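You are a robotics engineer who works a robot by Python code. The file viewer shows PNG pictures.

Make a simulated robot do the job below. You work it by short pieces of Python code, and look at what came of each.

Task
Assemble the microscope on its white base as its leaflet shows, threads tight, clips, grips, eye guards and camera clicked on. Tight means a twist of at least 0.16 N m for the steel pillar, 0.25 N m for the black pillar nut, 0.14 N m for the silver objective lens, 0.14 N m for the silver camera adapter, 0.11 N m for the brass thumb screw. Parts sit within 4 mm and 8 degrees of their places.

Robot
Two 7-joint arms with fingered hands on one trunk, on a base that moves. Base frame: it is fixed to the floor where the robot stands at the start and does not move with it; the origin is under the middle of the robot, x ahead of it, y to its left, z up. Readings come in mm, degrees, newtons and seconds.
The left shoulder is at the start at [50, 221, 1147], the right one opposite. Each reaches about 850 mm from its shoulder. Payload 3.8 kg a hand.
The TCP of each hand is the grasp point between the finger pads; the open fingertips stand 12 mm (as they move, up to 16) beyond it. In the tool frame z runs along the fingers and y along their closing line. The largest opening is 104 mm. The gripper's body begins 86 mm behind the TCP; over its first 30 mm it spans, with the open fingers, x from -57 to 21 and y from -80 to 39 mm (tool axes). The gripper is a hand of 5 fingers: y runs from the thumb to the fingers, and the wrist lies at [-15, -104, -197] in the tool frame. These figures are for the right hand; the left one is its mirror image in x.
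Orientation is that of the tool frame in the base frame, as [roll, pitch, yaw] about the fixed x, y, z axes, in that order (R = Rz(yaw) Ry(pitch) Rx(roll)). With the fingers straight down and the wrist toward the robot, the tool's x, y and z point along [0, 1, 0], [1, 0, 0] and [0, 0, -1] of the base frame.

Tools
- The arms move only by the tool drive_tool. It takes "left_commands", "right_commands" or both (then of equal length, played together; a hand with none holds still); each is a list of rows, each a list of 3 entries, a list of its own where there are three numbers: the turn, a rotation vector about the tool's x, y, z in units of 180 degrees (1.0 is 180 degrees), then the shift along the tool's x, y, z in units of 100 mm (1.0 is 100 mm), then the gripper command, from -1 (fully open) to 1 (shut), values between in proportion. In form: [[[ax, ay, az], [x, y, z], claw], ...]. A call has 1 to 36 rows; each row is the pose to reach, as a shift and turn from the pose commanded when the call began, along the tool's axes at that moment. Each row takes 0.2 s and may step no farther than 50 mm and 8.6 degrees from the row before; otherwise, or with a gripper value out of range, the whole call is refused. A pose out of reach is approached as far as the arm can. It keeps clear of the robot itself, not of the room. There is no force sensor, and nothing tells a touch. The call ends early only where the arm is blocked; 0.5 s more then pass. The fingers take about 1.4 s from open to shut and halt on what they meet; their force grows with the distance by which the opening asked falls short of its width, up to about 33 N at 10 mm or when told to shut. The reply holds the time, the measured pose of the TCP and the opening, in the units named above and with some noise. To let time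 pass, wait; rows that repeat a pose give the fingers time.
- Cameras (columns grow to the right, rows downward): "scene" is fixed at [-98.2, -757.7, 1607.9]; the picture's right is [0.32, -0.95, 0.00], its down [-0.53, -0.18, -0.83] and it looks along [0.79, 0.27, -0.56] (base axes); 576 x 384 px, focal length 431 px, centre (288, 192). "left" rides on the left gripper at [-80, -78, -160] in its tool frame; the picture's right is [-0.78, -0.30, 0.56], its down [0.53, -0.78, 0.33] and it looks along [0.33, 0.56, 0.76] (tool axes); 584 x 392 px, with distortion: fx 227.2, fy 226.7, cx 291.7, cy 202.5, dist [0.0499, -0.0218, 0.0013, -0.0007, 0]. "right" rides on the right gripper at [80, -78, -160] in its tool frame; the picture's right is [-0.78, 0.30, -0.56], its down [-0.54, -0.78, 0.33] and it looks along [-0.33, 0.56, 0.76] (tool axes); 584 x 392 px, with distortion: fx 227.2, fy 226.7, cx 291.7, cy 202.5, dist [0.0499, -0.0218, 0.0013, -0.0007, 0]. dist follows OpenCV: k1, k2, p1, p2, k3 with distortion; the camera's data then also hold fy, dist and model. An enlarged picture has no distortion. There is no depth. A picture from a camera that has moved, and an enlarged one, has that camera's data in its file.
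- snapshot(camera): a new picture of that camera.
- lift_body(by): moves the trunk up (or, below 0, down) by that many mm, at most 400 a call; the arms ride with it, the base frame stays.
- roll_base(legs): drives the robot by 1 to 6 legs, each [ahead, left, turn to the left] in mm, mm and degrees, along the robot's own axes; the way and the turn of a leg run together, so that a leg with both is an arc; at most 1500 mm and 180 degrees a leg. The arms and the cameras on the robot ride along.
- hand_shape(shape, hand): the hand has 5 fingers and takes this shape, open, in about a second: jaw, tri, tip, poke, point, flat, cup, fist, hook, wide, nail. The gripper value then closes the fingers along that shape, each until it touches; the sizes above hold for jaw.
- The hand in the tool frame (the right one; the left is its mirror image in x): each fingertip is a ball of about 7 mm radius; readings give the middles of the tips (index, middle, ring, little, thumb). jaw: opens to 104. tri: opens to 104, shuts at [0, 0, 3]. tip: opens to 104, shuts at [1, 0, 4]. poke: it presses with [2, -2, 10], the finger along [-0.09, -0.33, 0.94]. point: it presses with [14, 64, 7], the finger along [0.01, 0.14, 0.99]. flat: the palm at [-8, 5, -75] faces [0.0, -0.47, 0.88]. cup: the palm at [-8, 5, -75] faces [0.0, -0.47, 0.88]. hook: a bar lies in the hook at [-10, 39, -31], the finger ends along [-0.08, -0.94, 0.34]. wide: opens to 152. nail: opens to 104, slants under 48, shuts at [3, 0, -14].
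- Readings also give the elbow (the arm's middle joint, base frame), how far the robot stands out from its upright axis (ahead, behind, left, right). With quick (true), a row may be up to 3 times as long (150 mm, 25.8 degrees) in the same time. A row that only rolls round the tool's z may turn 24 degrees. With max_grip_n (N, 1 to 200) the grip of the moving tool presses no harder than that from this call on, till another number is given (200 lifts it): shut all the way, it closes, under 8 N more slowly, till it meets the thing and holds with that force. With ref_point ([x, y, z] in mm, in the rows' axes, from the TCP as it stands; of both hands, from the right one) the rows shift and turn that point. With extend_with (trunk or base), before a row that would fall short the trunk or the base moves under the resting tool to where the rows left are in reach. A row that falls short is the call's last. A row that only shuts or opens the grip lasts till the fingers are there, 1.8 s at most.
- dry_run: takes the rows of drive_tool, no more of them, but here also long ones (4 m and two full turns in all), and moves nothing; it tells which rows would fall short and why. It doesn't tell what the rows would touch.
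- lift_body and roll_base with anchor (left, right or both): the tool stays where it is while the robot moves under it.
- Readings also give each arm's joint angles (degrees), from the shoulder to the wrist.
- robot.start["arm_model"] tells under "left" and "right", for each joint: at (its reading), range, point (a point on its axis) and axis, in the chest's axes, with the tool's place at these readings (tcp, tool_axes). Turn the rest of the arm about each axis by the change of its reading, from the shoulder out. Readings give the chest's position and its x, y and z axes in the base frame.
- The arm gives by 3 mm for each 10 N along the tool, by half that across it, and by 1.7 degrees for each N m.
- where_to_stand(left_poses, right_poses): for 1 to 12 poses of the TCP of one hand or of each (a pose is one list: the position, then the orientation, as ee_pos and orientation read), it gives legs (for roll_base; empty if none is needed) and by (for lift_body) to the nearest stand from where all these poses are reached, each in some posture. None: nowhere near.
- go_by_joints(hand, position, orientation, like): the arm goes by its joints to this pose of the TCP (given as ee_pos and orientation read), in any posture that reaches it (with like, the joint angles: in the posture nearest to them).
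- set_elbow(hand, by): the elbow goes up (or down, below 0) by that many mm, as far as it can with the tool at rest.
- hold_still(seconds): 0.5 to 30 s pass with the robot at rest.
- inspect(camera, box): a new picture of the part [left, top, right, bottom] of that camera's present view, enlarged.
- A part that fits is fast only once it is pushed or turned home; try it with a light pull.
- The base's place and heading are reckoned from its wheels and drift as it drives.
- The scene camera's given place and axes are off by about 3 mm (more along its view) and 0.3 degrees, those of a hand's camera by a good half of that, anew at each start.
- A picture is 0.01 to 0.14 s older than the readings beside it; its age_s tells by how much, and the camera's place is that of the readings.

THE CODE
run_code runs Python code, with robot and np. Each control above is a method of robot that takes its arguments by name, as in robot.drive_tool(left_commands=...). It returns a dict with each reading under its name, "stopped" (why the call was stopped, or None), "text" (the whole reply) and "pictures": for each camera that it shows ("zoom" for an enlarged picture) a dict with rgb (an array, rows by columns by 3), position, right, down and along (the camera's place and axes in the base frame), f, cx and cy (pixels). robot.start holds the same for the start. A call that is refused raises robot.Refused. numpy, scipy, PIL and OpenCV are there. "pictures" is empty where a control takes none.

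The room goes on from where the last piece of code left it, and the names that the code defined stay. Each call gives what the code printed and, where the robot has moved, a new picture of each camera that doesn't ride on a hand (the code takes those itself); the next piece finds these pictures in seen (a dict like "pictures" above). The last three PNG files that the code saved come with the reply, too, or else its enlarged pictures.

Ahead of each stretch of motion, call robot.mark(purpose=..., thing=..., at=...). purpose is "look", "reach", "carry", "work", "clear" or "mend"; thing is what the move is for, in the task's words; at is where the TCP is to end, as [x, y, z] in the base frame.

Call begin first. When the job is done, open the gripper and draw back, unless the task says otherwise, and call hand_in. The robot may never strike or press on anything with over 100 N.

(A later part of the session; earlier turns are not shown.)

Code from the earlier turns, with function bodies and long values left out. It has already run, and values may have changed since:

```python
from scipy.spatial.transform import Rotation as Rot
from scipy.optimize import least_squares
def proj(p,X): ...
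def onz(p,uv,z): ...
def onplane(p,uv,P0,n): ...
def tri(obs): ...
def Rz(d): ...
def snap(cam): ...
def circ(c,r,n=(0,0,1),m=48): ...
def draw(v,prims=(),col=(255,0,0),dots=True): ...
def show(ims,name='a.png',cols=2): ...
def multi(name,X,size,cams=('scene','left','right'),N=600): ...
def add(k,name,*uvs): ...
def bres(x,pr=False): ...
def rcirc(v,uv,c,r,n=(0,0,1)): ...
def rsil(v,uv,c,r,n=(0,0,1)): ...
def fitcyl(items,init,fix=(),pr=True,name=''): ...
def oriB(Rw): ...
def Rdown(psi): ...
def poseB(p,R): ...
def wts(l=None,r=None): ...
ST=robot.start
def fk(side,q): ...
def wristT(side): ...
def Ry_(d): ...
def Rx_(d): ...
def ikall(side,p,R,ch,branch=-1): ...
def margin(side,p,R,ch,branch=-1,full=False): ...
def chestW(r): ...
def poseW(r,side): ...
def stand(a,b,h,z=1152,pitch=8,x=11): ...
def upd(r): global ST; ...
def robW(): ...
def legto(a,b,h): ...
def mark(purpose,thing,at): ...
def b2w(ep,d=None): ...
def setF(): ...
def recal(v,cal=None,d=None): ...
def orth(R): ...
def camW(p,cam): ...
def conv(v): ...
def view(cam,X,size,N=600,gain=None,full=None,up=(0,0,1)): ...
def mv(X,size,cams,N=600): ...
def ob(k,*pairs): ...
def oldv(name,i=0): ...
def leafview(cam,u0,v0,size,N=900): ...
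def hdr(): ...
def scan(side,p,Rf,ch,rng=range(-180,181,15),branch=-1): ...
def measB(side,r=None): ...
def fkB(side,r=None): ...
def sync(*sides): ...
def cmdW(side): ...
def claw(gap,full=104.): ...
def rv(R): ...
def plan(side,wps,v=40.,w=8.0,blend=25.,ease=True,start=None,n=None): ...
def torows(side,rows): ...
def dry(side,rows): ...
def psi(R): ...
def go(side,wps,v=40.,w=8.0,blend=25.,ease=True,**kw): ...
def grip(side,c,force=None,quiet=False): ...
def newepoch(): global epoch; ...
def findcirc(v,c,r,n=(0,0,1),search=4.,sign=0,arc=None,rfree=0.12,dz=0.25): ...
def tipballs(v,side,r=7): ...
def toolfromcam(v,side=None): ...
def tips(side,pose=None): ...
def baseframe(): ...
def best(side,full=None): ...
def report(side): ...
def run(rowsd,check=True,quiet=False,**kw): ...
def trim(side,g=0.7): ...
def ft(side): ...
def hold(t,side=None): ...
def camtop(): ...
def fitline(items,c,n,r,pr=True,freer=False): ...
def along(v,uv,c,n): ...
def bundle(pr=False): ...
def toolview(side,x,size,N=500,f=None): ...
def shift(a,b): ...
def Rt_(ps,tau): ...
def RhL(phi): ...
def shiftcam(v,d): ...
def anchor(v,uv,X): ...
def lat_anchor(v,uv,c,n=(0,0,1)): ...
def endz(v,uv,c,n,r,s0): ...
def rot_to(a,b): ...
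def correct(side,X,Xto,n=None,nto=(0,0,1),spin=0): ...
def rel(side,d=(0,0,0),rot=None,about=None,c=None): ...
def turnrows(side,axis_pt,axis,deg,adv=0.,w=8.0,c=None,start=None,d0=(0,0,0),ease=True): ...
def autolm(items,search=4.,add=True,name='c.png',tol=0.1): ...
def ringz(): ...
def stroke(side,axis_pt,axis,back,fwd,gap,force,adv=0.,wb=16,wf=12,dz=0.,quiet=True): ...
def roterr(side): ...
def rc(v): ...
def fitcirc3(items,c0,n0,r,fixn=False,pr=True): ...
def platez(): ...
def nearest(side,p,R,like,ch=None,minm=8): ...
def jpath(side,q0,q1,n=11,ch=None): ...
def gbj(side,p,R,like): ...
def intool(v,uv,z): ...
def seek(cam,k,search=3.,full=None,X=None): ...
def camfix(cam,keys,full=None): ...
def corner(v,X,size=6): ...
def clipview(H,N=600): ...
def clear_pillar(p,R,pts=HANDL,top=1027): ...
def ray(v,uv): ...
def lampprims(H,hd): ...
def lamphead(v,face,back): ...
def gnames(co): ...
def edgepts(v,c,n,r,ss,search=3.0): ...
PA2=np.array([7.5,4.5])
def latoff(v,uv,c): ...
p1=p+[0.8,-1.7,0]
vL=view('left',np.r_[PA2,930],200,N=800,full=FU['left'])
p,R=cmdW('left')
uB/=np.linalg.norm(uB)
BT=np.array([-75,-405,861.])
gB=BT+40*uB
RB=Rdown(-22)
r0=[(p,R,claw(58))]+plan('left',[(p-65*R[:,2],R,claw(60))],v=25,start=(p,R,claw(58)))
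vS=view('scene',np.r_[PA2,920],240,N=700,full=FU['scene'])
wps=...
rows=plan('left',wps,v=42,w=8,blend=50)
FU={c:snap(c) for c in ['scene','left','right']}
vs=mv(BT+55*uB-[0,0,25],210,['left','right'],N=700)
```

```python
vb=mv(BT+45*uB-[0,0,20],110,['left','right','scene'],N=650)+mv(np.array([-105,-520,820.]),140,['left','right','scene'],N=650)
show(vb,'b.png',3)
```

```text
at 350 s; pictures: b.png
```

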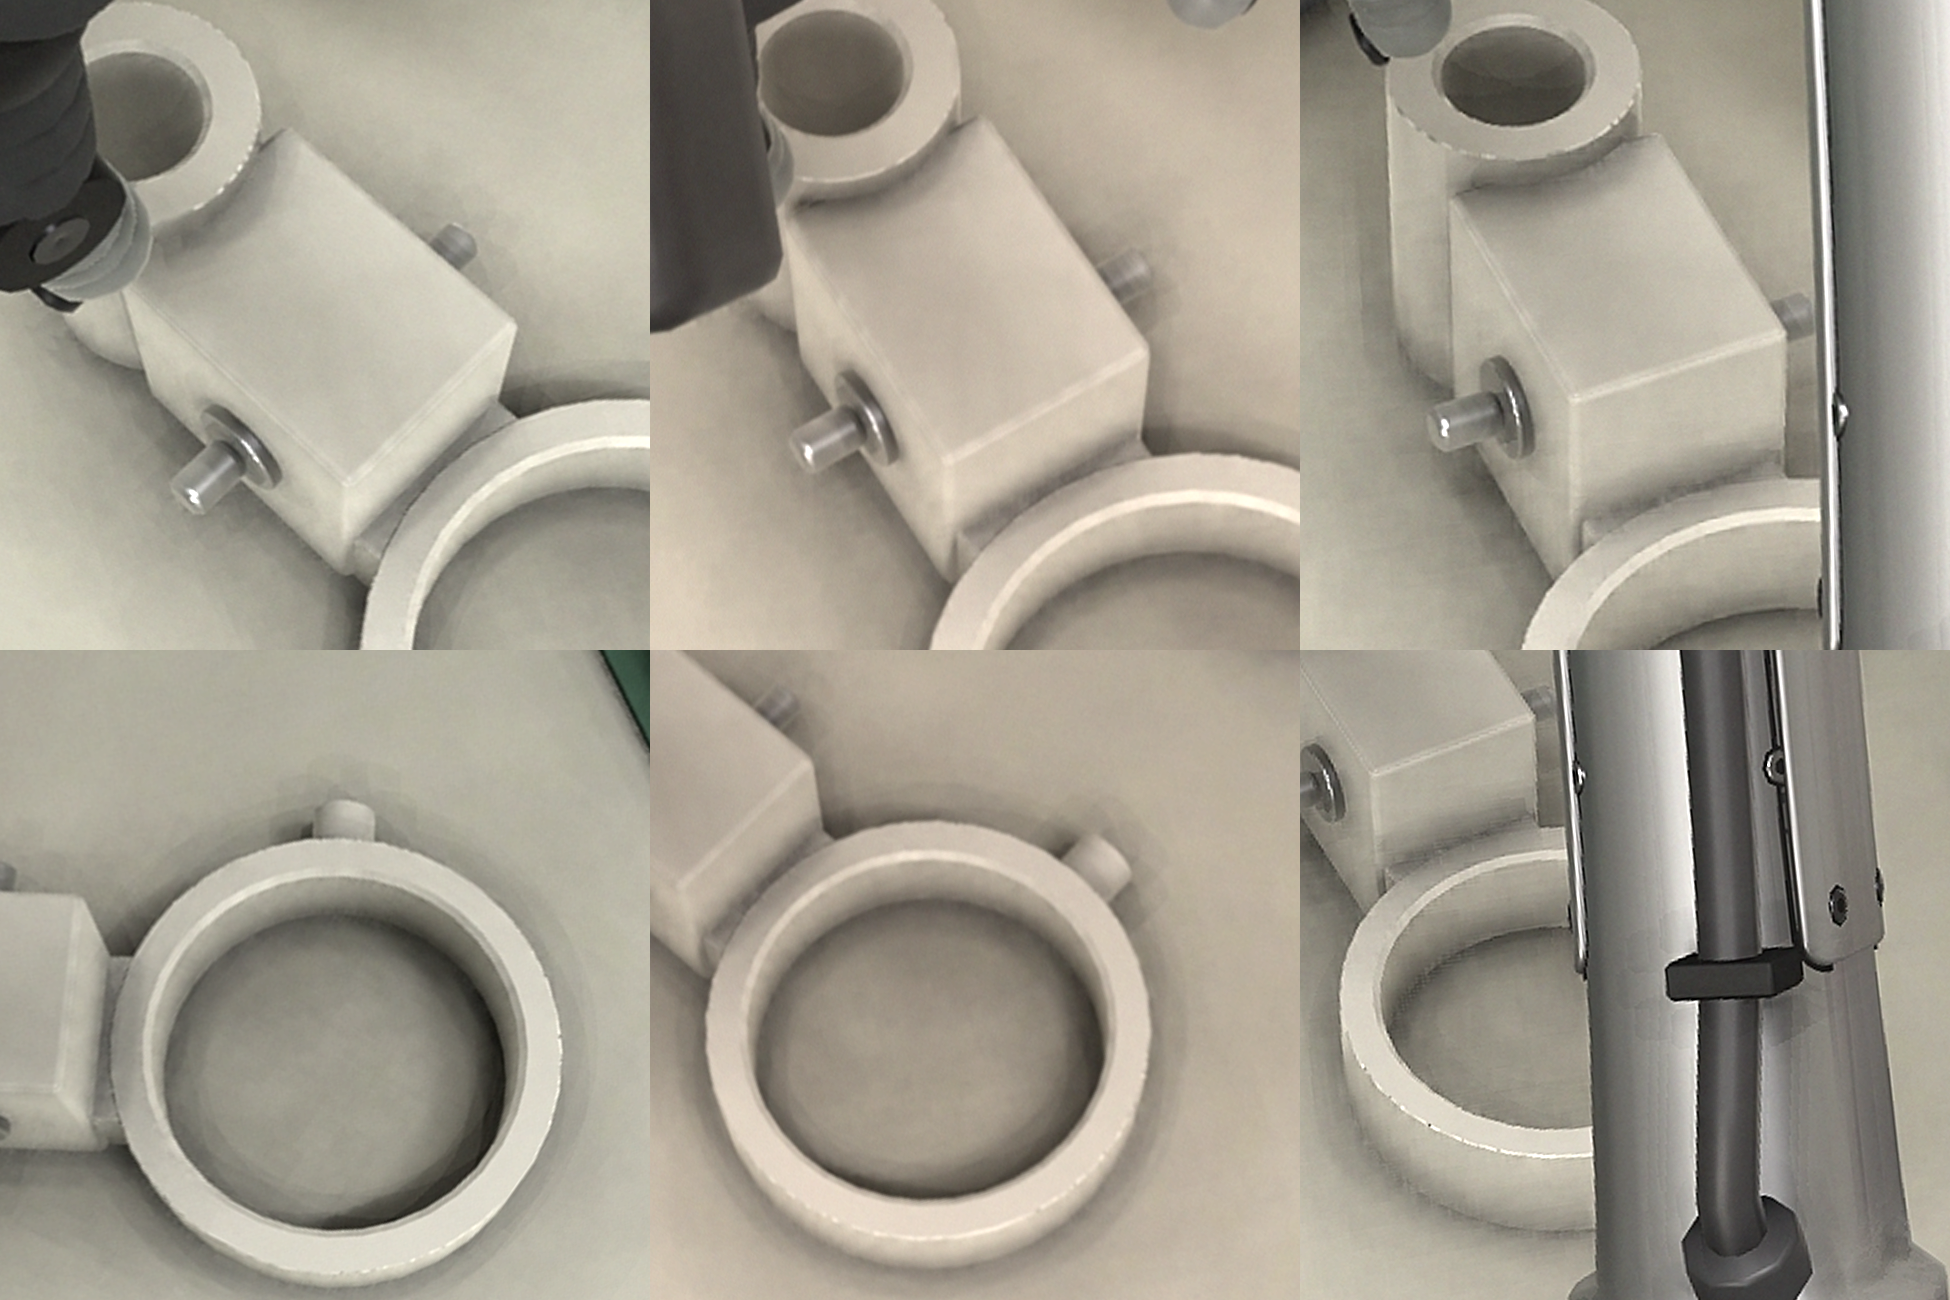

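```python
px={'B':[(347,483),(300,460),(275,397)],'C':[(516,322),(497,348),(484,335)],'D':[(124,290),(140,205),(152,197)],'E':[(285,127),(333,117),(360,133)]}
res_={}
for k_,u in px.items():
    res_[k_]=np.array([onz(vb[i],u[i],855) for i in range(3)]); print(k_,res_[k_][:,:2].ravel(), tri([(vb[i],u[i]) for i in range(3)])[0])
for i in range(3):
    c=np.mean([res_[k_][i] for k_ in 'BCDE'],0); d=(res_['B'][i]+res_['C'][i]-res_['D'][i]-res_['E'][i])/2; w=(res_['C'][i]+res_['E'][i]-res_['B'][i]-res_['D'][i])/2
    tb=findcirc(vb[i],BT,12.7,search=3,arc=None) if i else None
    rg=findcirc(vb[3+i],[-120,-516,825],47.5,search=3) if i<2 else None
    print(i,c,np.linalg.norm(d),np.degrees(np.arctan2(d[1],d[0])),np.linalg.norm(w),np.degrees(np.arctan2(w[1],w[0]))-90,tb,rg)
    nrm=w/np.linalg.norm(w)
    col=onplane(vb[i],[(240,447),(216,417),(208,407)][i],c-nrm*21.5,nrm); tipL=onplane(vb[i],[(187,495),(153,457),(137,428)][i],col,d/np.linalg.norm(d))
    print('   collar',col,(col-c)@d/np.linalg.norm(d),'tip',tipL,(tipL-c)@nrm)
print('boss',onz(vb[3],(346,150),819),onz(vb[4],(462,203),819))
```

```text
B [-120.62 -462.33 -119.22 -462.02 -119.27 -461.94] [-120.21 -462.5   856.11]
C [ -85.37 -477.15  -84.09 -476.05  -84.99 -476.94] [ -84.76 -476.69  854.92]
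D [-104.11 -416.86  -97.59 -412.68 -100.07 -414.11] [-102.43 -416.33  858.74]
E [ -66.19 -428.95  -64.71 -428.63  -64.27 -428.64] [ -65.45 -429.07  855.65]
0 [ -94.07 -446.32  855.  ] 50.11932975397744 -110.85616721519494 38.98074477752634 -110.19989526832661 None (array([-121.68, -516.24,  825.  ]), np.float64(46.88786133367468), 0.08767123309399887)
   collar [-114.98 -440.88  833.73] 2.356239737352559 tip [-126.53 -436.48  835.46] -33.86316517345781
1 [ -91.4  -444.84  855.  ] 52.5474371128427 -112.97162079646785 37.16289180640486 -113.79331087985851 (array([ -75.85, -404.81,  861.  ]), np.float64(12.49834233989041), 0.04110506784124665) (array([-120.58, -515.13,  825.  ]), np.float64(46.94159492653575), 0.09409065412120024)
   collar [-112.19 -438.7   829.25] 2.453454150049927 tip [-123.69 -433.82  826.78] -33.98748949851361
2 [ -92.15 -445.41  855.  ] 52.043606536420334 -112.54812926088229 38.02555395988951 -112.84948307813802 (array([ -76.03, -405.16,  861.  ]), np.float64(12.55323152186761), 0.03747507924821564) None
   collar [-113.23 -440.06  832.23] 3.1377539013322555 tip [-125.2  -435.09  832.51] -34.46130438476515
boss [ -66.76 -538.94  819.  ] [ -67.41 -538.53  819.  ]
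at 350 s; pictures: none, as the robot has not moved
```

```python
hB=-112.3; uB=Rz(hB)@[1,0,0]; BT=np.array([-76.1,-405.1,861.])
gB=BT+44*uB+[-0.6,0.8,0]; gB[2]=849; RB=Rdown(hB+90)
mark('reach','focus arm',gB)
go('left',[(gB,RB,claw(54))],v=22)
grip('left',1,15); print(ft('left'))
mark('carry','focus arm',[-36.5,4.1,1001])
go('left',[(gB+[0,0,25],RB,None)],v=10); print(ft('left'))
FU={c:snap(c) for c in ['scene','left','right']}
def brprims(T,hd):
    u=Rz(hd)@[1,0,0]; w=Rz(hd)@[0,1,0]; T=np.array(T,float)
    return [circ(T,22),circ(T+119.5*u-[0,0,36],47),circ(T+119.5*u-[0,0,36],38),np.array([T+s*u+t*w-[0,0,6] for s,t in[(17.7,19),(69.7,19),(69.7,-19),(17.7,-19)]]),np.array([T+46.4*u+t*w-[0,0,29] for t in(-34.3,34.3)])]
vs=mv(BT+70*uB,220,['left','right','scene'],N=650)
show([draw(v,brprims(BT+[0,0,25],hB)) for v in vs],'b.png',3)
```

```text
left t=351.3 cmd [ -93.4  -445.01  849.  ] psi -22.3 | read [ 2.27 -0.83 -0.5 ] cam [ 1.3  -2.66 -0.97] fk [ 1.23 -0.31 -0.07] rot [ 0.09 -0.2   0.45] gap 53.9 q [77.6, 4.0, -88.3, 93.3, 36.4, -74.3, 65.3] [' [120.0, -70.0]']
left t=352.6 cmd [ -93.4  -445.01  849.  ] psi -22.3 | read [ 1.16 -1.69 -1.  ] cam [ 1.77 -3.21 -2.01] fk [ 1.47 -0.42 -1.03] rot [ 0.13 -0.21  0.37] gap 36.8 q [77.5, 4.0, -88.3, 93.2, 36.4, -74.2, 65.3] [' [120.0, -70.0]']
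[ -8.   24.4   3.8   9.2  24.9   3.7  25.3  -6.4 -57.2   0.6 -24.7   3.1]
left t=353.9 cmd [ -93.4  -445.01  874.  ] psi -22.3 | read [ 2.52 -2.47  1.1 ] cam [ 1.49 -3.42 -1.53] fk [ 2.91 -1.21 -0.19] rot [ 0.12 -0.07  0.34] gap 33.8 q [80.0, 4.0, -86.5, 94.6, 39.1, -76.6, 64.8] [' [120.0, -70.0]']
[ -8.1  24.4   3.4   9.4  23.9   4.   25.4  -6.2 -65.3  -0.6 -25.    3.1]
at 354 s; pictures: scene, b.png
```

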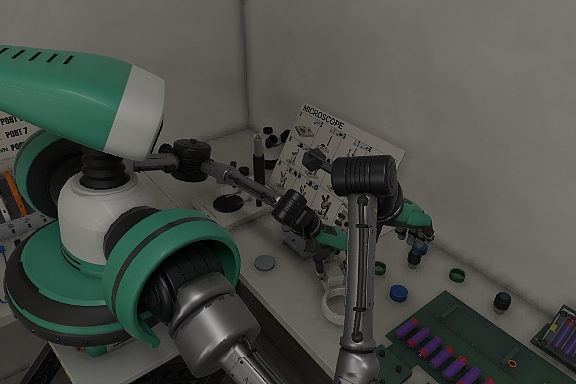

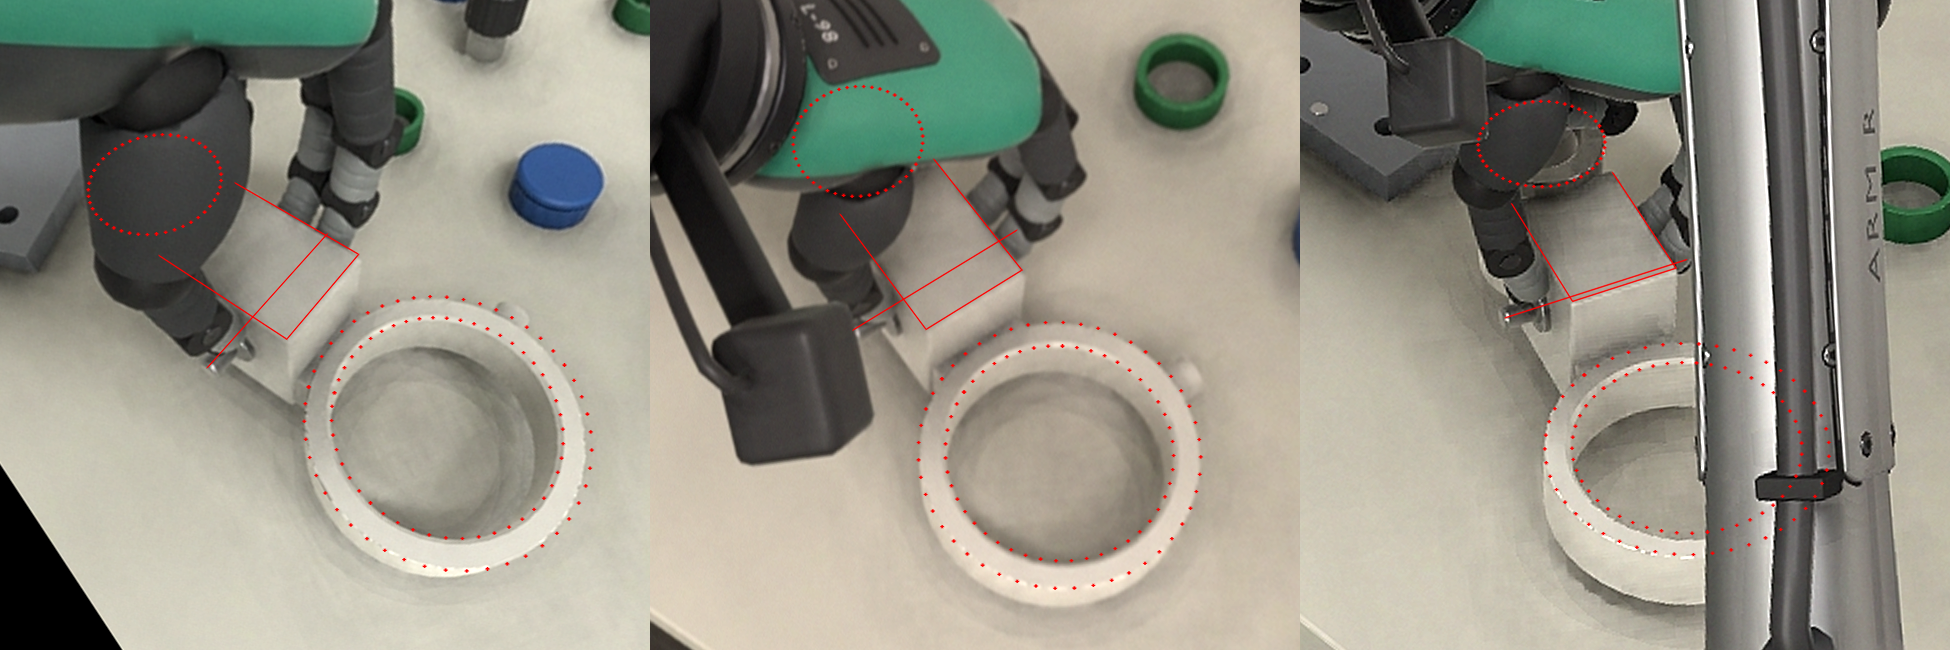

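```python
p,R=cmdW('left'); Tn=BT+[0.3,-0.3,24.3]
pT,RT=correct('left',Tn,np.r_[PA2,1095],spin=-179.5-hB)
print(pT,psi(RT),margin('left',pT,RT,chestW(ST),full=True),margin('left',pT-[0,0,83],RT,chestW(ST),full=True))
wps=[(p+[0,30,70],Rz(-5)@R,None),(np.array([-80,-200,1060.]),Rz(-40)@R,None),(pT+[-8,-60,4],Rz(5)@RT,None),(pT,RT,None)]
rows=plan('left',wps,v=[25,34,30,18],w=6,blend=40); print(len(rows))
run({'left':rows}); print(ft('left'))
FU={c:snap(c) for c in ['scene','left','right']}
vs=mv(np.r_[PA2,1050]+[-55,0,0],240,['left','scene'],N=900)
show([draw(v,brprims(np.r_[PA2,1095],180.5)+[circ(np.r_[PA2,1035],22),circ(np.r_[PA2,1012.4],12.4),circ(np.r_[PA2,952.5],17.8)]) for v in vs],'b.png',2)
```

```text
[ -35.83    5.37 1083.7 ] -89.49999999999999 (np.float64(23.599051324685703), array([ 121.19,   48.7 , -105.59,   64.1 ,  139.19,  -91.4 ,  -77.73]), array([-345.95,  129.27, 1226.23])) (np.float64(29.605221295890544), array([107.75,  52.62, -97.05,  69.47, 131.59, -85.39, -79.26]), array([-348.96,  142.7 , 1179.63]))
21
left t=359.0 cmd [ -35.83    5.37 1083.7 ] psi -89.5 | read [ 1.3  -0.18  0.8 ] cam [-0.57 -2.34 -1.07] fk [-1.31  0.3  -0.39] rot [-0.04 -0.04  0.06] gap 33.2 q [92.6, 45.1, -54.5, 64.2, 109.5, -105.9, -67.5] [' [20.0, -230.0]']
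[ -8.1  24.4   3.4   9.4  23.9   4.   25.7  -3.5 -65.3  -0.6 -25.    3.1]
at 359 s; pictures: scene, b.png
```

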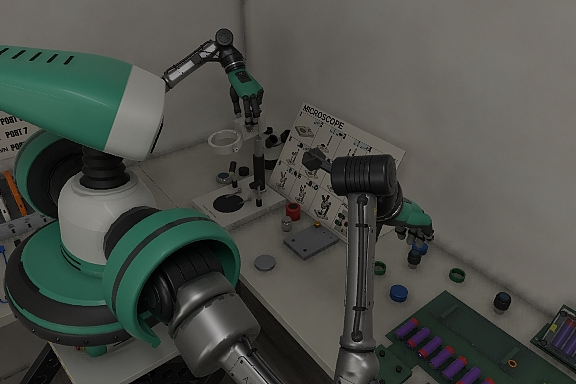

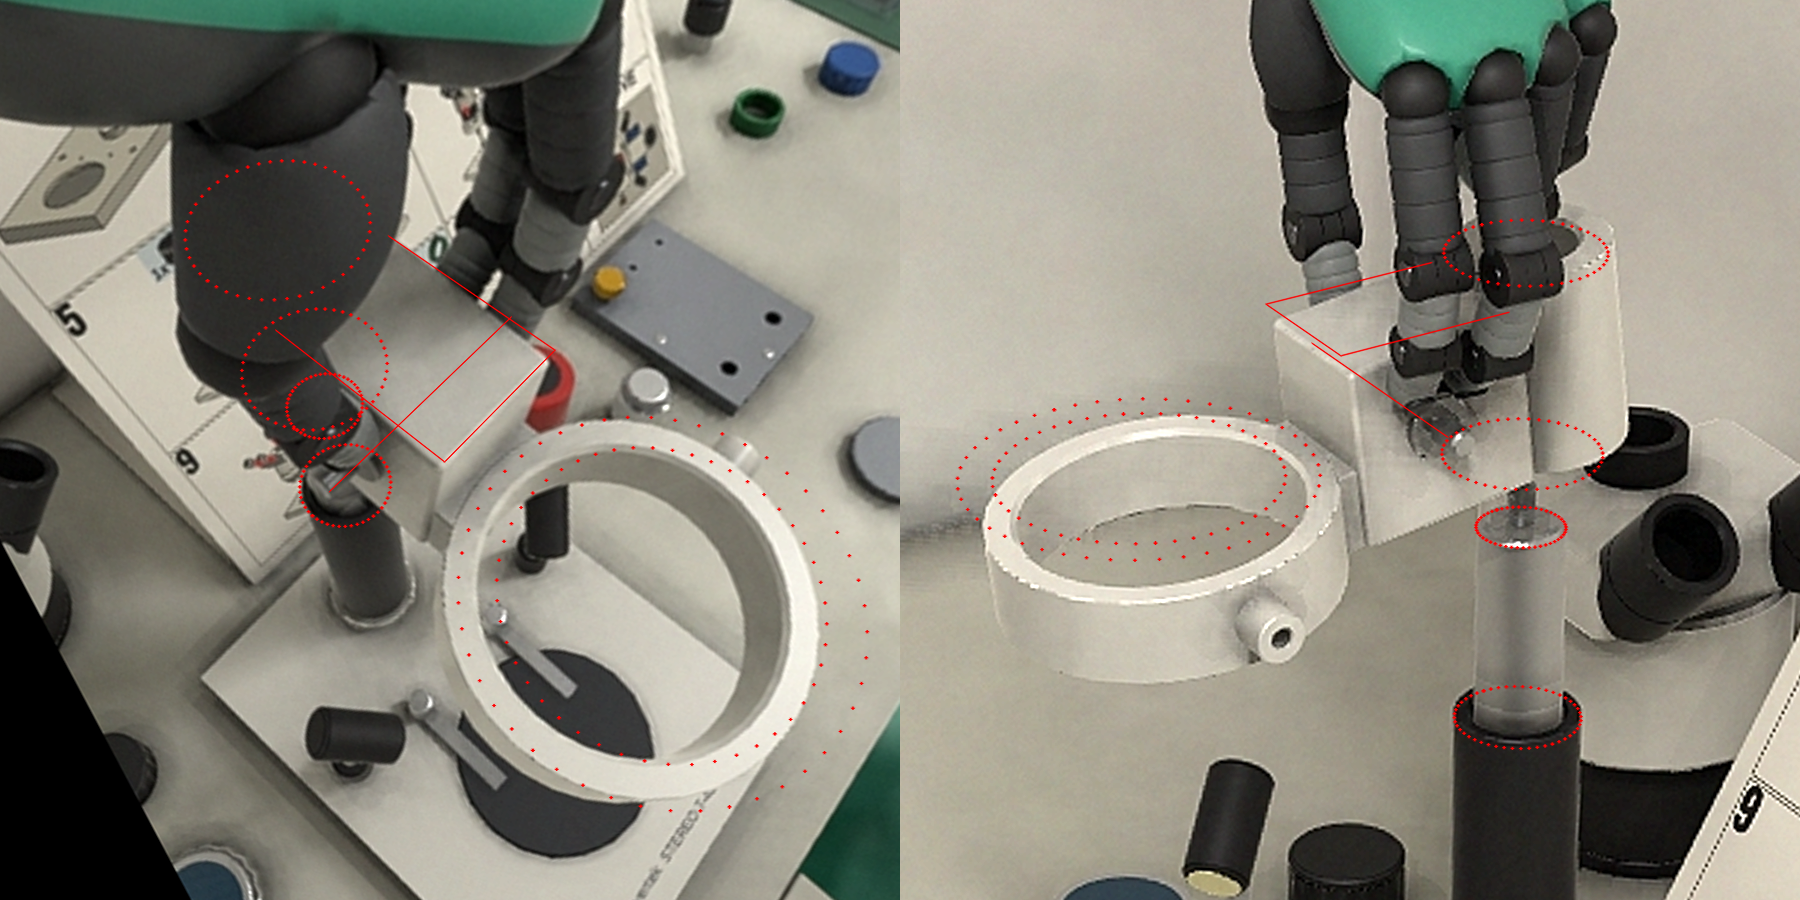

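```python
def fitpose(ptsobs,circobs,T0,R0,pr=True,prior=None):
    """ptsobs: (v,uv,Xlocal); circobs: (v,uv,clocal,r,nlocal)"""
    def res__(x):
        Rr=Rot.from_rotvec(x[3:]).as_matrix()@R0; T=T0+x[:3]; e=[]
        for v,uv,X in ptsobs:
            W=T+Rr@np.array(X,float); D=np.linalg.norm(W-v['position']); e+=list((proj(v,W)-np.array(uv))*D/v['f'])
        for v,uv,c,r,nl in circobs:
            C=circ(T+Rr@np.array(c,float),r,Rr@np.array(nl,float),m=720); q=proj(v,C); dd=np.linalg.norm(q-np.array(uv),axis=1); i=np.argmin(dd)%720
            t=q[(i+1)%720]-q[(i-1)%720]; t/=np.linalg.norm(t); D=np.linalg.norm(C[i]-v['position']); e.append(((uv[0]-q[i,0])*t[1]-(uv[1]-q[i,1])*t[0])*D/v['f'])
        if prior is not None: e+=list(x/np.array(prior))
        return np.array(e)
    s=least_squares(res__,np.zeros(6),x_scale=[1,1,1,.02,.02,.02],diff_step=None,jac='3-point',loss='soft_l1',f_scale=.7); x=s.x
    Rr=Rot.from_rotvec(x[3:]).as_matrix()@R0
    if pr: print('T',T0+x[:3],'u',Rr[:,0].round(3),'n',Rr[:,2].round(3),'hd',np.degrees(np.arctan2(Rr[1,0],Rr[0,0])).round(1),'res',s.fun.round(1))
    return T0+x[:3],Rr
def brp(T,Rr):
    f_=lambda X:T+Rr@np.array(X,float); nn=Rr[:,2]
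    return [circ(T,22,nn),circ(f_([0,0,-60]),22,nn),circ(f_([119.5,0,-36]),47,nn),circ(f_([119.5,0,-60]),47,nn),circ(f_([119.5,0,-36]),38,nn),np.array([f_([s,t,-6]) for s,t in[(17.7,19),(69.7,19),(69.7,-19),(17.7,-19)]]),np.array([f_([46.4,t,-29]) for t in(-34.3,34.3)]),f_([119.5,58.5,-48])]
vL,vS=vs
po=[(vL,(437,466),(69.7,-19,-6)),(vL,(547,366),(69.7,19,-6)),(vS,(376,321),(69.7,-19,-6)),(vS,(454,373),(69.7,19,-6)),(vS,(560,445),(46.4,34.3,-29)),(vS,(467,546),(69.7,19,-60)),(vS,(634,482),(17.7,19,-60)),(vS,(380,637),(119.5,58.5,-48))]
rc_=(119.5,0,-36); zz=(0,0,1)
co=[(vL,u,rc_,47,zz) for u in[(821,640),(650,802),(443,590),(610,420),(775,755),(770,505)]]+[(vS,u,rc_,47,zz) for u in[(85,540),(300,415)]]+[(vS,(250,682),(119.5,0,-60),47,zz),(vS,(665,473),(0,0,-60),22,zz),(vS,(714,232),(0,0,0),22,zz)]
Tb,Rb=fitpose(po,co,np.r_[PA2,1098.],Rz(180.5)@Ry_(8))
show([draw(v,brp(Tb,Rb)) for v in vs],'b.png',2)
```

```text
T [   8.51    3.99 1097.99] u [-0.99 -0.01 -0.11] n [-0.11 -0.02  0.99] hd -179.6 res [ 0.3 -0.3 -0.2 -2.2 -0.7 -0.8 -1.4 -0.2  0.6 -0.7 -0.3  0.8 -1.3  0.6 -0.6  0.5 -1.2 -0.9  0.7  0.2 -1.9  0.7  0.8  0.  -0.1  0.3 -0.6]
at 359 s; pictures: b.png
```

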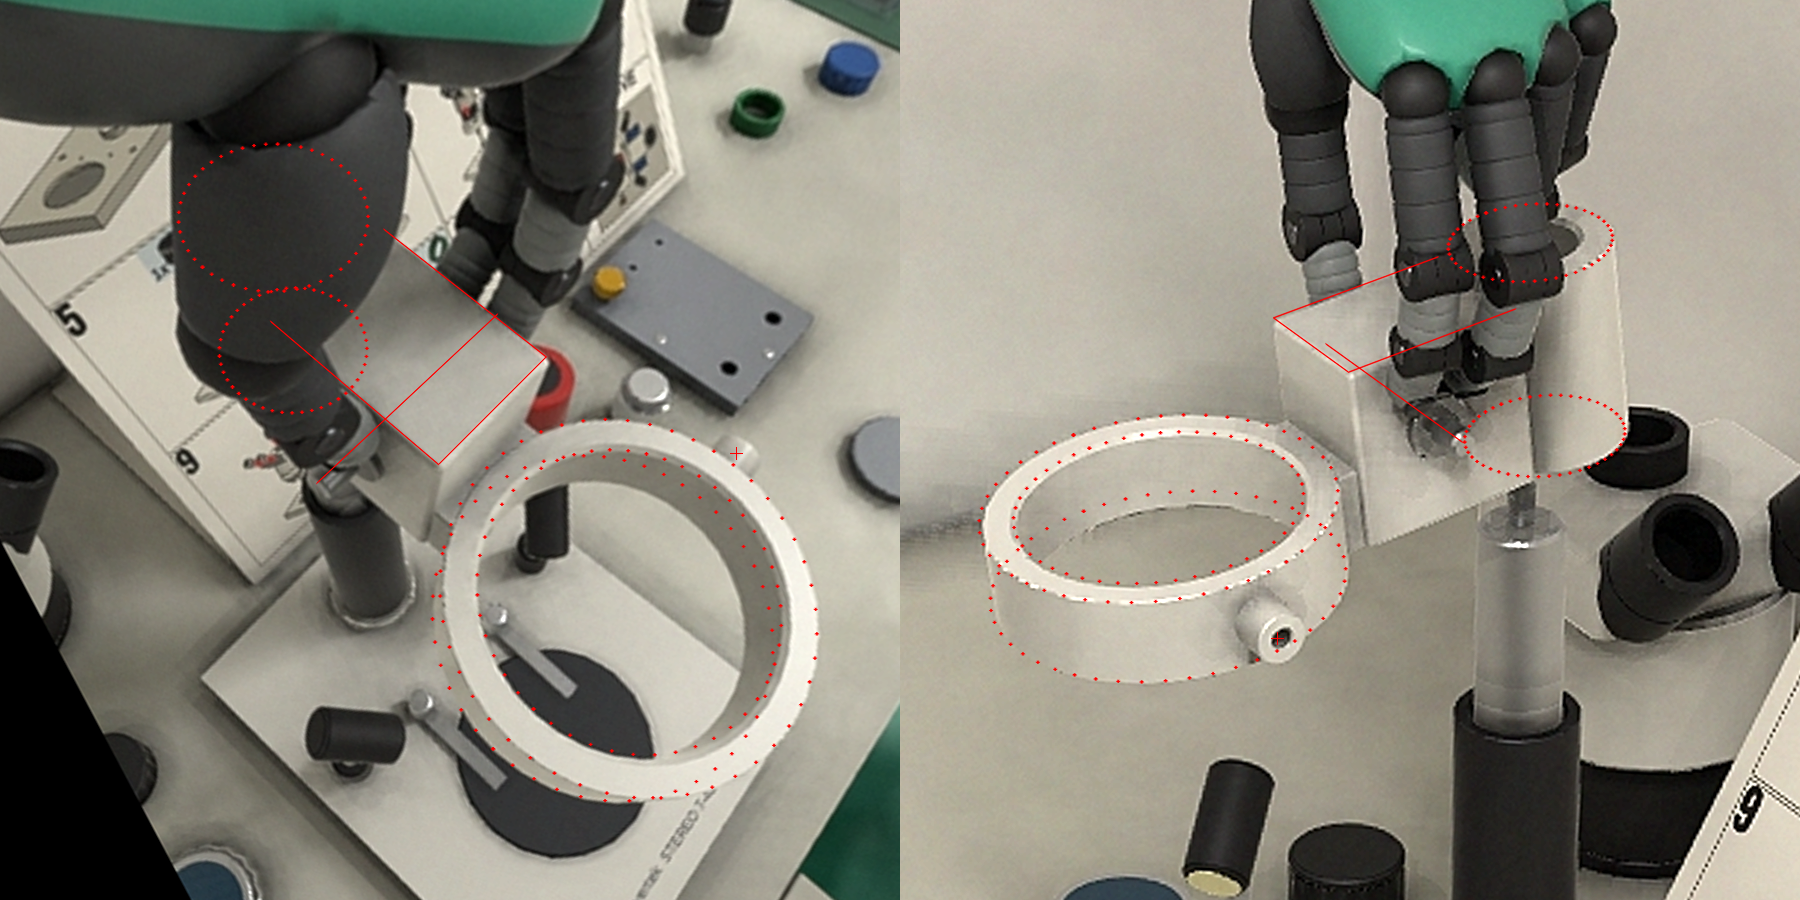

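```python
botB=Tb-60*Rb[:,2]+[0,0.5,0]
p1,R1=correct('left',botB,np.r_[PA2,1033],Rb[:,2]); p2=p1-[0,0,17]
rows=plan('left',[(p1,R1,None),(p2,R1,None)],v=[7,8],w=3.5,blend=0)
run({'left':rows}); print(ft('left'))
FU={c:snap(c) for c in ['scene','left']}
vs=mv(np.r_[PA2,1031]+[-55,0,0],240,['left','scene'],N=900)
show([draw(v,brp(np.r_[PA2,1076],Rz(180.5))+[circ(np.r_[PA2,952.5],17.8)]) for v in vs],'b.png',2)
```

```text
left t=360.5 cmd [ -38.15    5.15 1066.69] psi -89.4 | read [ 1.15  0.32 -0.89] cam [ 0.54 -1.41 -1.31] fk [-0.09  0.2  -0.71] rot [0.02 0.15 0.1 ] gap 33.2 q [92.3, 41.5, -55.5, 57.3, 109.7, -109.7, -67.4] [' [10.0, -220.0]']
[ -8.1  24.4   3.4   9.4  23.9   4.   25.7  -3.5 -65.3  -0.6 -25.    3.1]
at 361 s; pictures: scene, b.png
```

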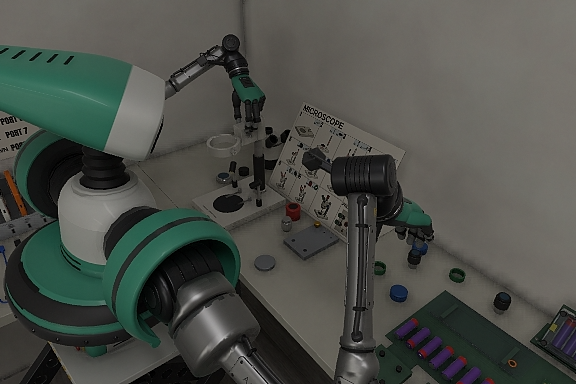

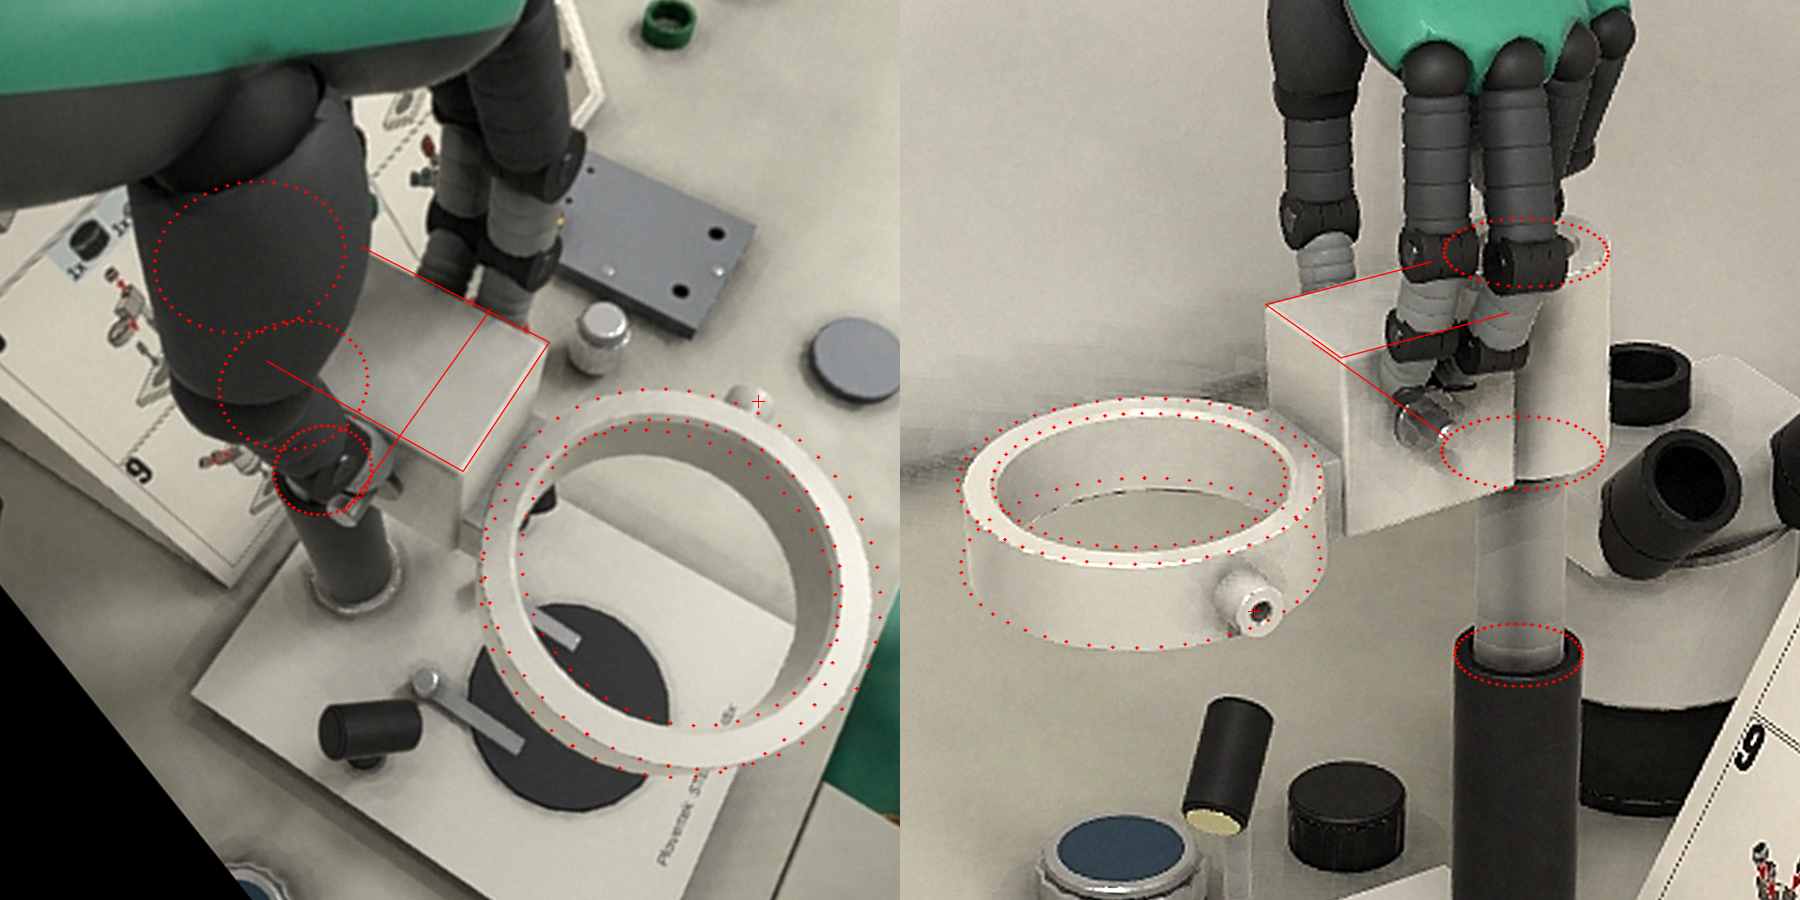

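```python
vL,vS=vs
vT=view('scene',np.r_[PA2,1015],70,N=700,full=FU['scene']); vP=view('left',np.r_[PA2,900],90,N=700,full=FU['left'])
print('pillar',[np.round(latoff(*q,PA2),1) for q in edgepts(vT,np.r_[PA2,1012],[0,0,-1],12.4,[(s,sd) for s in (15,25) for sd in(-1,1)],search=2)])
print('tube',[np.round(latoff(*q,PA2),1) for q in edgepts(vT,np.r_[PA2,1016],[0,0,1],22,[(s,-1) for s in (4,10,25)],search=3)])
print('sleeve in left',[np.round(latoff(*q,PA2),1) for q in edgepts(vP,np.r_[PA2,835],[0,0,1],17.8,[(s,sd) for s in (50,80) for sd in(-1,1)],search=3)],vP['right'])
po=[(vL,(461,470),(69.7,-19,-6)),(vL,(547,347),(69.7,19,-6)),(vS,(368,305),(69.7,-19,-6)),(vS,(444,360),(69.7,19,-6)),(vS,(449,534),(69.7,19,-60)),(vS,(362,611),(119.5,58.5,-48))]
co=[(vL,u,rc_,47,zz) for u in[(872,610),(700,771),(480,570),(655,389),(825,725),(820,465)]]+[(vS,u,rc_,47,zz) for u in[(63,490),(250,396),(427,480)]]+[(vS,(245,650),(119.5,0,-60),47,zz),(vS,(640,482),(0,0,-60),22,zz),(vS,(710,440),(0,0,-60),22,zz),(vS,(712,248),(0,0,0),22,zz)]
Tb,Rb=fitpose(po,co,np.r_[PA2,1076.],Rz(180.5)); print(Tb-60*Rb[:,2])
show([vT,vP],'b.png')
```

```text
pillar [array([ 11.5, 997.1]), array([-11.9, 997.1]), array([ 11. , 987.1]), array([-12.4, 987.1])]
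tube [array([ -22.2, 1020.2]), array([ -19.8, 1026.2]), array([ -24.2, 1041.2])]
sleeve in left [array([-18.5, 891.7]), array([ 17.5, 891. ]), array([-18.6, 921.2]), array([ 17.7, 920.7])] [-0.61 -0.8   0.  ]
T [   8.07    4.36 1077.81] u [-1.   -0.01 -0.02] n [-0.02 -0.    1.  ] hd -179.7 res [-0.2 -0.1 -0.  -1.5  0.1 -0.6 -0.2 -1.  -0.6  1.5 -0.8  0.4 -0.2 -1.   0.1  0.4 -1.6 -0.3  0.2 -0.4 -0.7 -0.1  0.  -0.5 -0.4]
[   9.33    4.37 1017.82]
at 361 s; pictures: b.png
```

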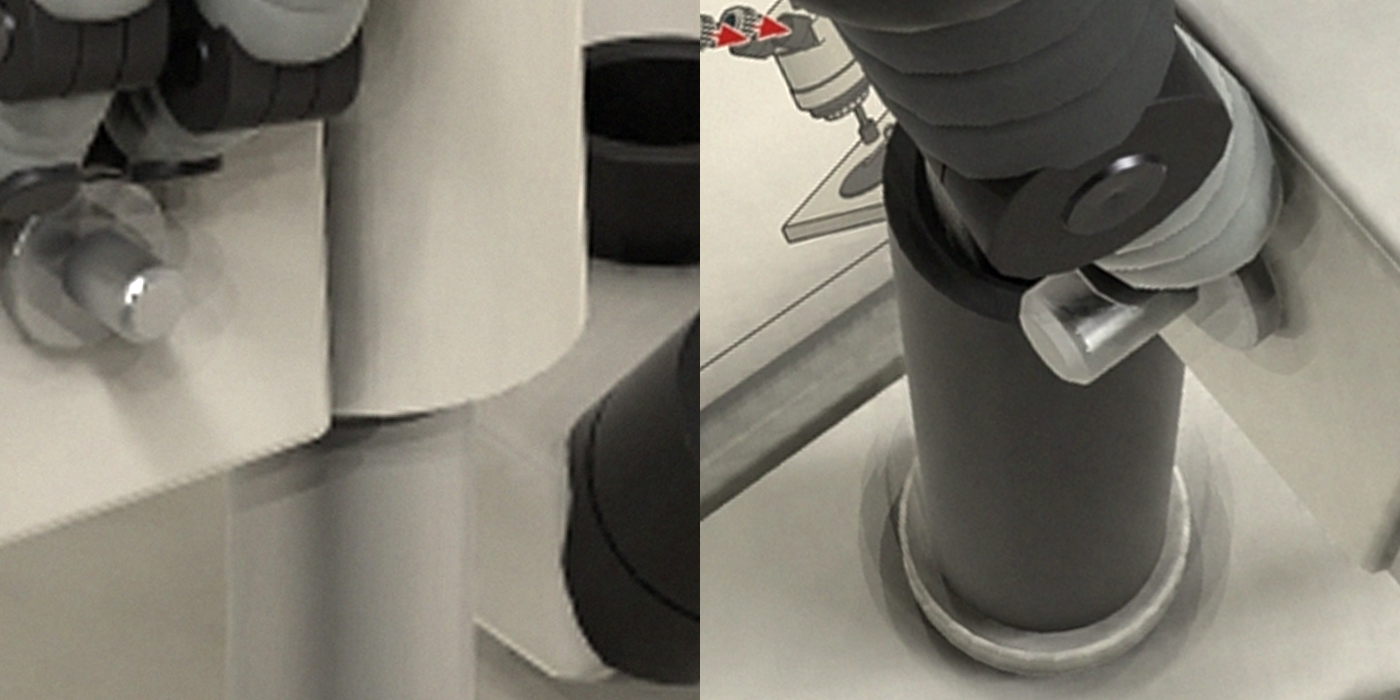

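```python
botB=np.array([9.4,4.5,1017.8])
p1,R1=correct('left',botB,np.r_[PA2,1015.5],Rb[:,2]); p2=p1-[0,0,12]
go('left',[(p1,R1,None),(p2,R1,None)],v=[2,3],w=2,blend=0); print(ft('left'))
FU={c:snap(c) for c in ['scene','left']}
vs=mv(np.r_[PA2,1018.5]+[-55,0,0],240,['left','scene'],N=900)
show([draw(v,brp(np.r_[PA2,1063.5],Rz(180.5))+[circ(np.r_[PA2,952.5],17.8)]) for v in vs],'b.png',2)
```

```text
left t=362.3 cmd [ -39.01    5.15 1053.38] psi -89.4 | read [ 0.37 -1.73 -0.58] cam [-1.59 -1.64 -2.47] fk [-1.75  0.36 -0.31] rot [-0.06  0.03  0.07] gap 32.7 q [90.7, 41.8, -55.5, 57.7, 109.8, -109.4, -67.5] [' [10.0, -220.0]']
[ -8.1  24.4   3.4   9.4  23.9   4.   25.7  -3.5 -65.3  -0.4 -26.6   3.3]
at 362 s; pictures: scene, b.png
```

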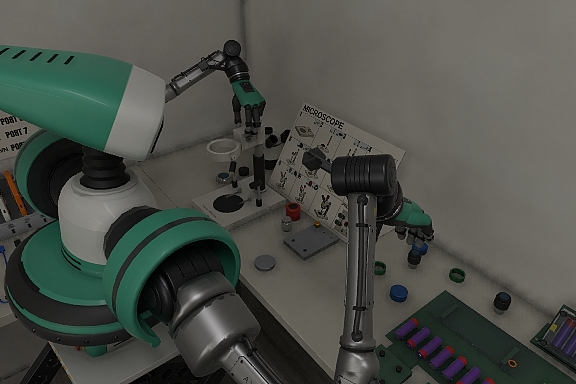

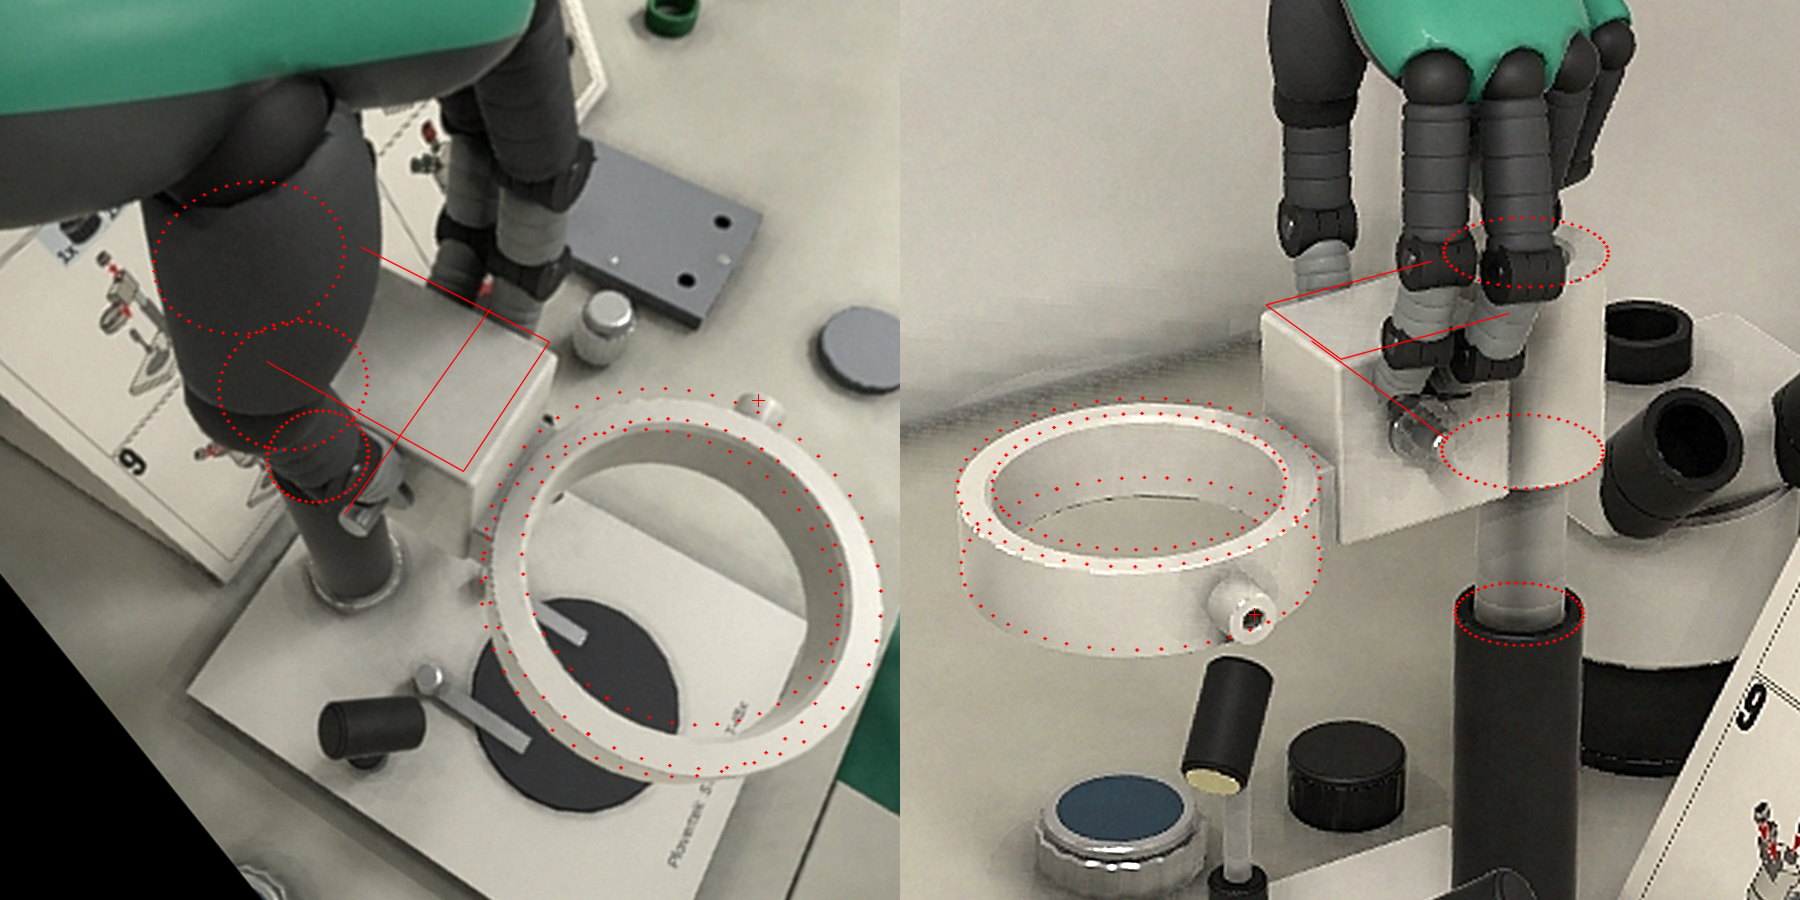

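```python
p,R=cmdW('left')
go('left',[(p+[0.3,0,-20],R,None),(p+[0.3,0,-50.5],R,None)],v=[6,8],blend=0); print(ft('left'))
FU={c:snap(c) for c in ['scene','left']}
vs=mv(np.r_[PA2,967.5]+[-55,0,0],240,['left','scene'],N=900)
show([draw(v,brp(np.r_[PA2,1012.5],Rz(180.5))+[circ(np.r_[PA2,952.5],17.8)]) for v in vs],'b.png',2)
```

```text
STOPPED: stopped in row 9 (left hand): the arm was blocked; the commanded pose is now the measured one
NOTE ['stopped in row 9 (left hand): the arm was blocked; the commanded pose is now the measured one']
left t=364.8 cmd [ -38.71    5.15 1002.88] psi -89.4 | read [ 1.57  0.71 25.32] cam [ 1.47 -0.02 25.57] fk [ 1.86  0.23 27.01] rot [ 0.76 -1.08  0.06] gap 32.7 q [88.2, 43.2, -56.1, 60.5, 109.0, -106.4, -68.9] [' [20.0, -230.0]']
Traceback (most recent call last):
  File "code136", line 2, in <module>
    go('left',[(p+[0.3,0,-20],R,None),(p+[0.3,0,-50.5],R,None)],v=[6,8],blend=0); print(ft('left'))
    ~~^^^^^^^^^^^^^^^^^^^^^^^^^^^^^^^^^^^^^^^^^^^^^^^^^^^^^^^^^^^^^^^^^^^^^^^^^^
  File "code23", line 79, in go
    def go(side,wps,v=40.,w=8.0,blend=25.,ease=True,**kw): return run({side:plan(side,wps,v,w,blend,ease)},**kw)
                                                                  ~~~^^^^^^^^^^^^^^^^^^^^^^^^^^^^^^^^^^^^^^^^^^^
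  File "code29", line 32, in run
    raise RuntimeError('stopped: '+str(r['stopped']))
RuntimeError: stopped: stopped in row 9 (left hand): the arm was blocked; the commanded pose is now the measured one
at 365 s; pictures: scene
```

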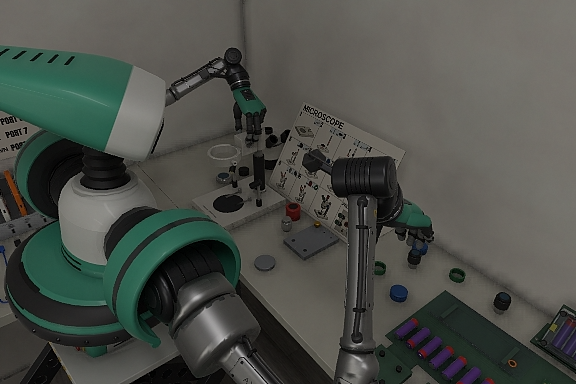

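```python
print(ST['text']); print(ft('left'))
FU={c:snap(c) for c in ['scene','left']}
vs=mv(np.r_[PA2,993.5]+[-55,0,0],240,['left','scene'],N=900)
show([draw(v,brp(np.r_[PA2,1038.5],Rz(180.5))+[circ(np.r_[PA2,952.5],17.8),circ(np.r_[PA2,834.5],17.8)]) for v in vs],'b.png',2)
```

```text
t: 364.8
left_ee_pos: [945.4, -270.7, 1028.2]
left_orientation: [179.7, 6.4, -33.0]
left_finger_gap: 32.7
left_shape: tri
left_fingertips: [[-9.3, 23.8, 3.2], [9.4, 24.1, 3.3], [25.7, -3.5, -65.3], [36.6, -6.3, -71.3], [-0.5, -26.3, 2.8]]
left_joint angles: [88.2, 43.2, -56.1, 60.5, 109.0, -106.4, -68.9]
left_elbow: [775.1, -25.6, 1123.8]
right_ee_pos: [455.4, -734.4, 1131.8]
right_orientation: [-179.9, 0.0, 62.2]
right_finger_gap: 103.6
right_shape: jaw
right_fingertips: [[6.3, 57.9, 2.5], [-11.4, 58.4, 4.0], [-28.5, 59.2, 0.0], [-43.5, 56.5, -18.6], [0.1, -58.8, 1.6]]
right_joint angles: [-3.1, 71.1, 61.8, 133.3, 89.1, -107.3, 27.5]
right_elbow: [144.3, -723.6, 1077.0]
left joints allow a turn about the tool's z of: [20.0, -230.0]
trunk travel left (down, up): [-227.0, 229.0]
robot x, y, heading: [338.2, -253.8, -27.8]
stands out: [645.0, 381.0, 473.0, 575.0]
chest position: [348.8, -256.8, 1153.9]
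chest axes: [[0.8752, -0.4626, -0.1412], [0.4672, 0.8842, -0.0009], [0.1252, -0.0652, 0.99]]
stopped in row 9 (left hand): the arm was blocked; the commanded pose is now the measured one
[ -9.3  23.8   3.2   9.4  24.1   3.3  25.7  -3.5 -65.3  -0.5 -26.3   2.8]
at 365 s; pictures: b.png
```

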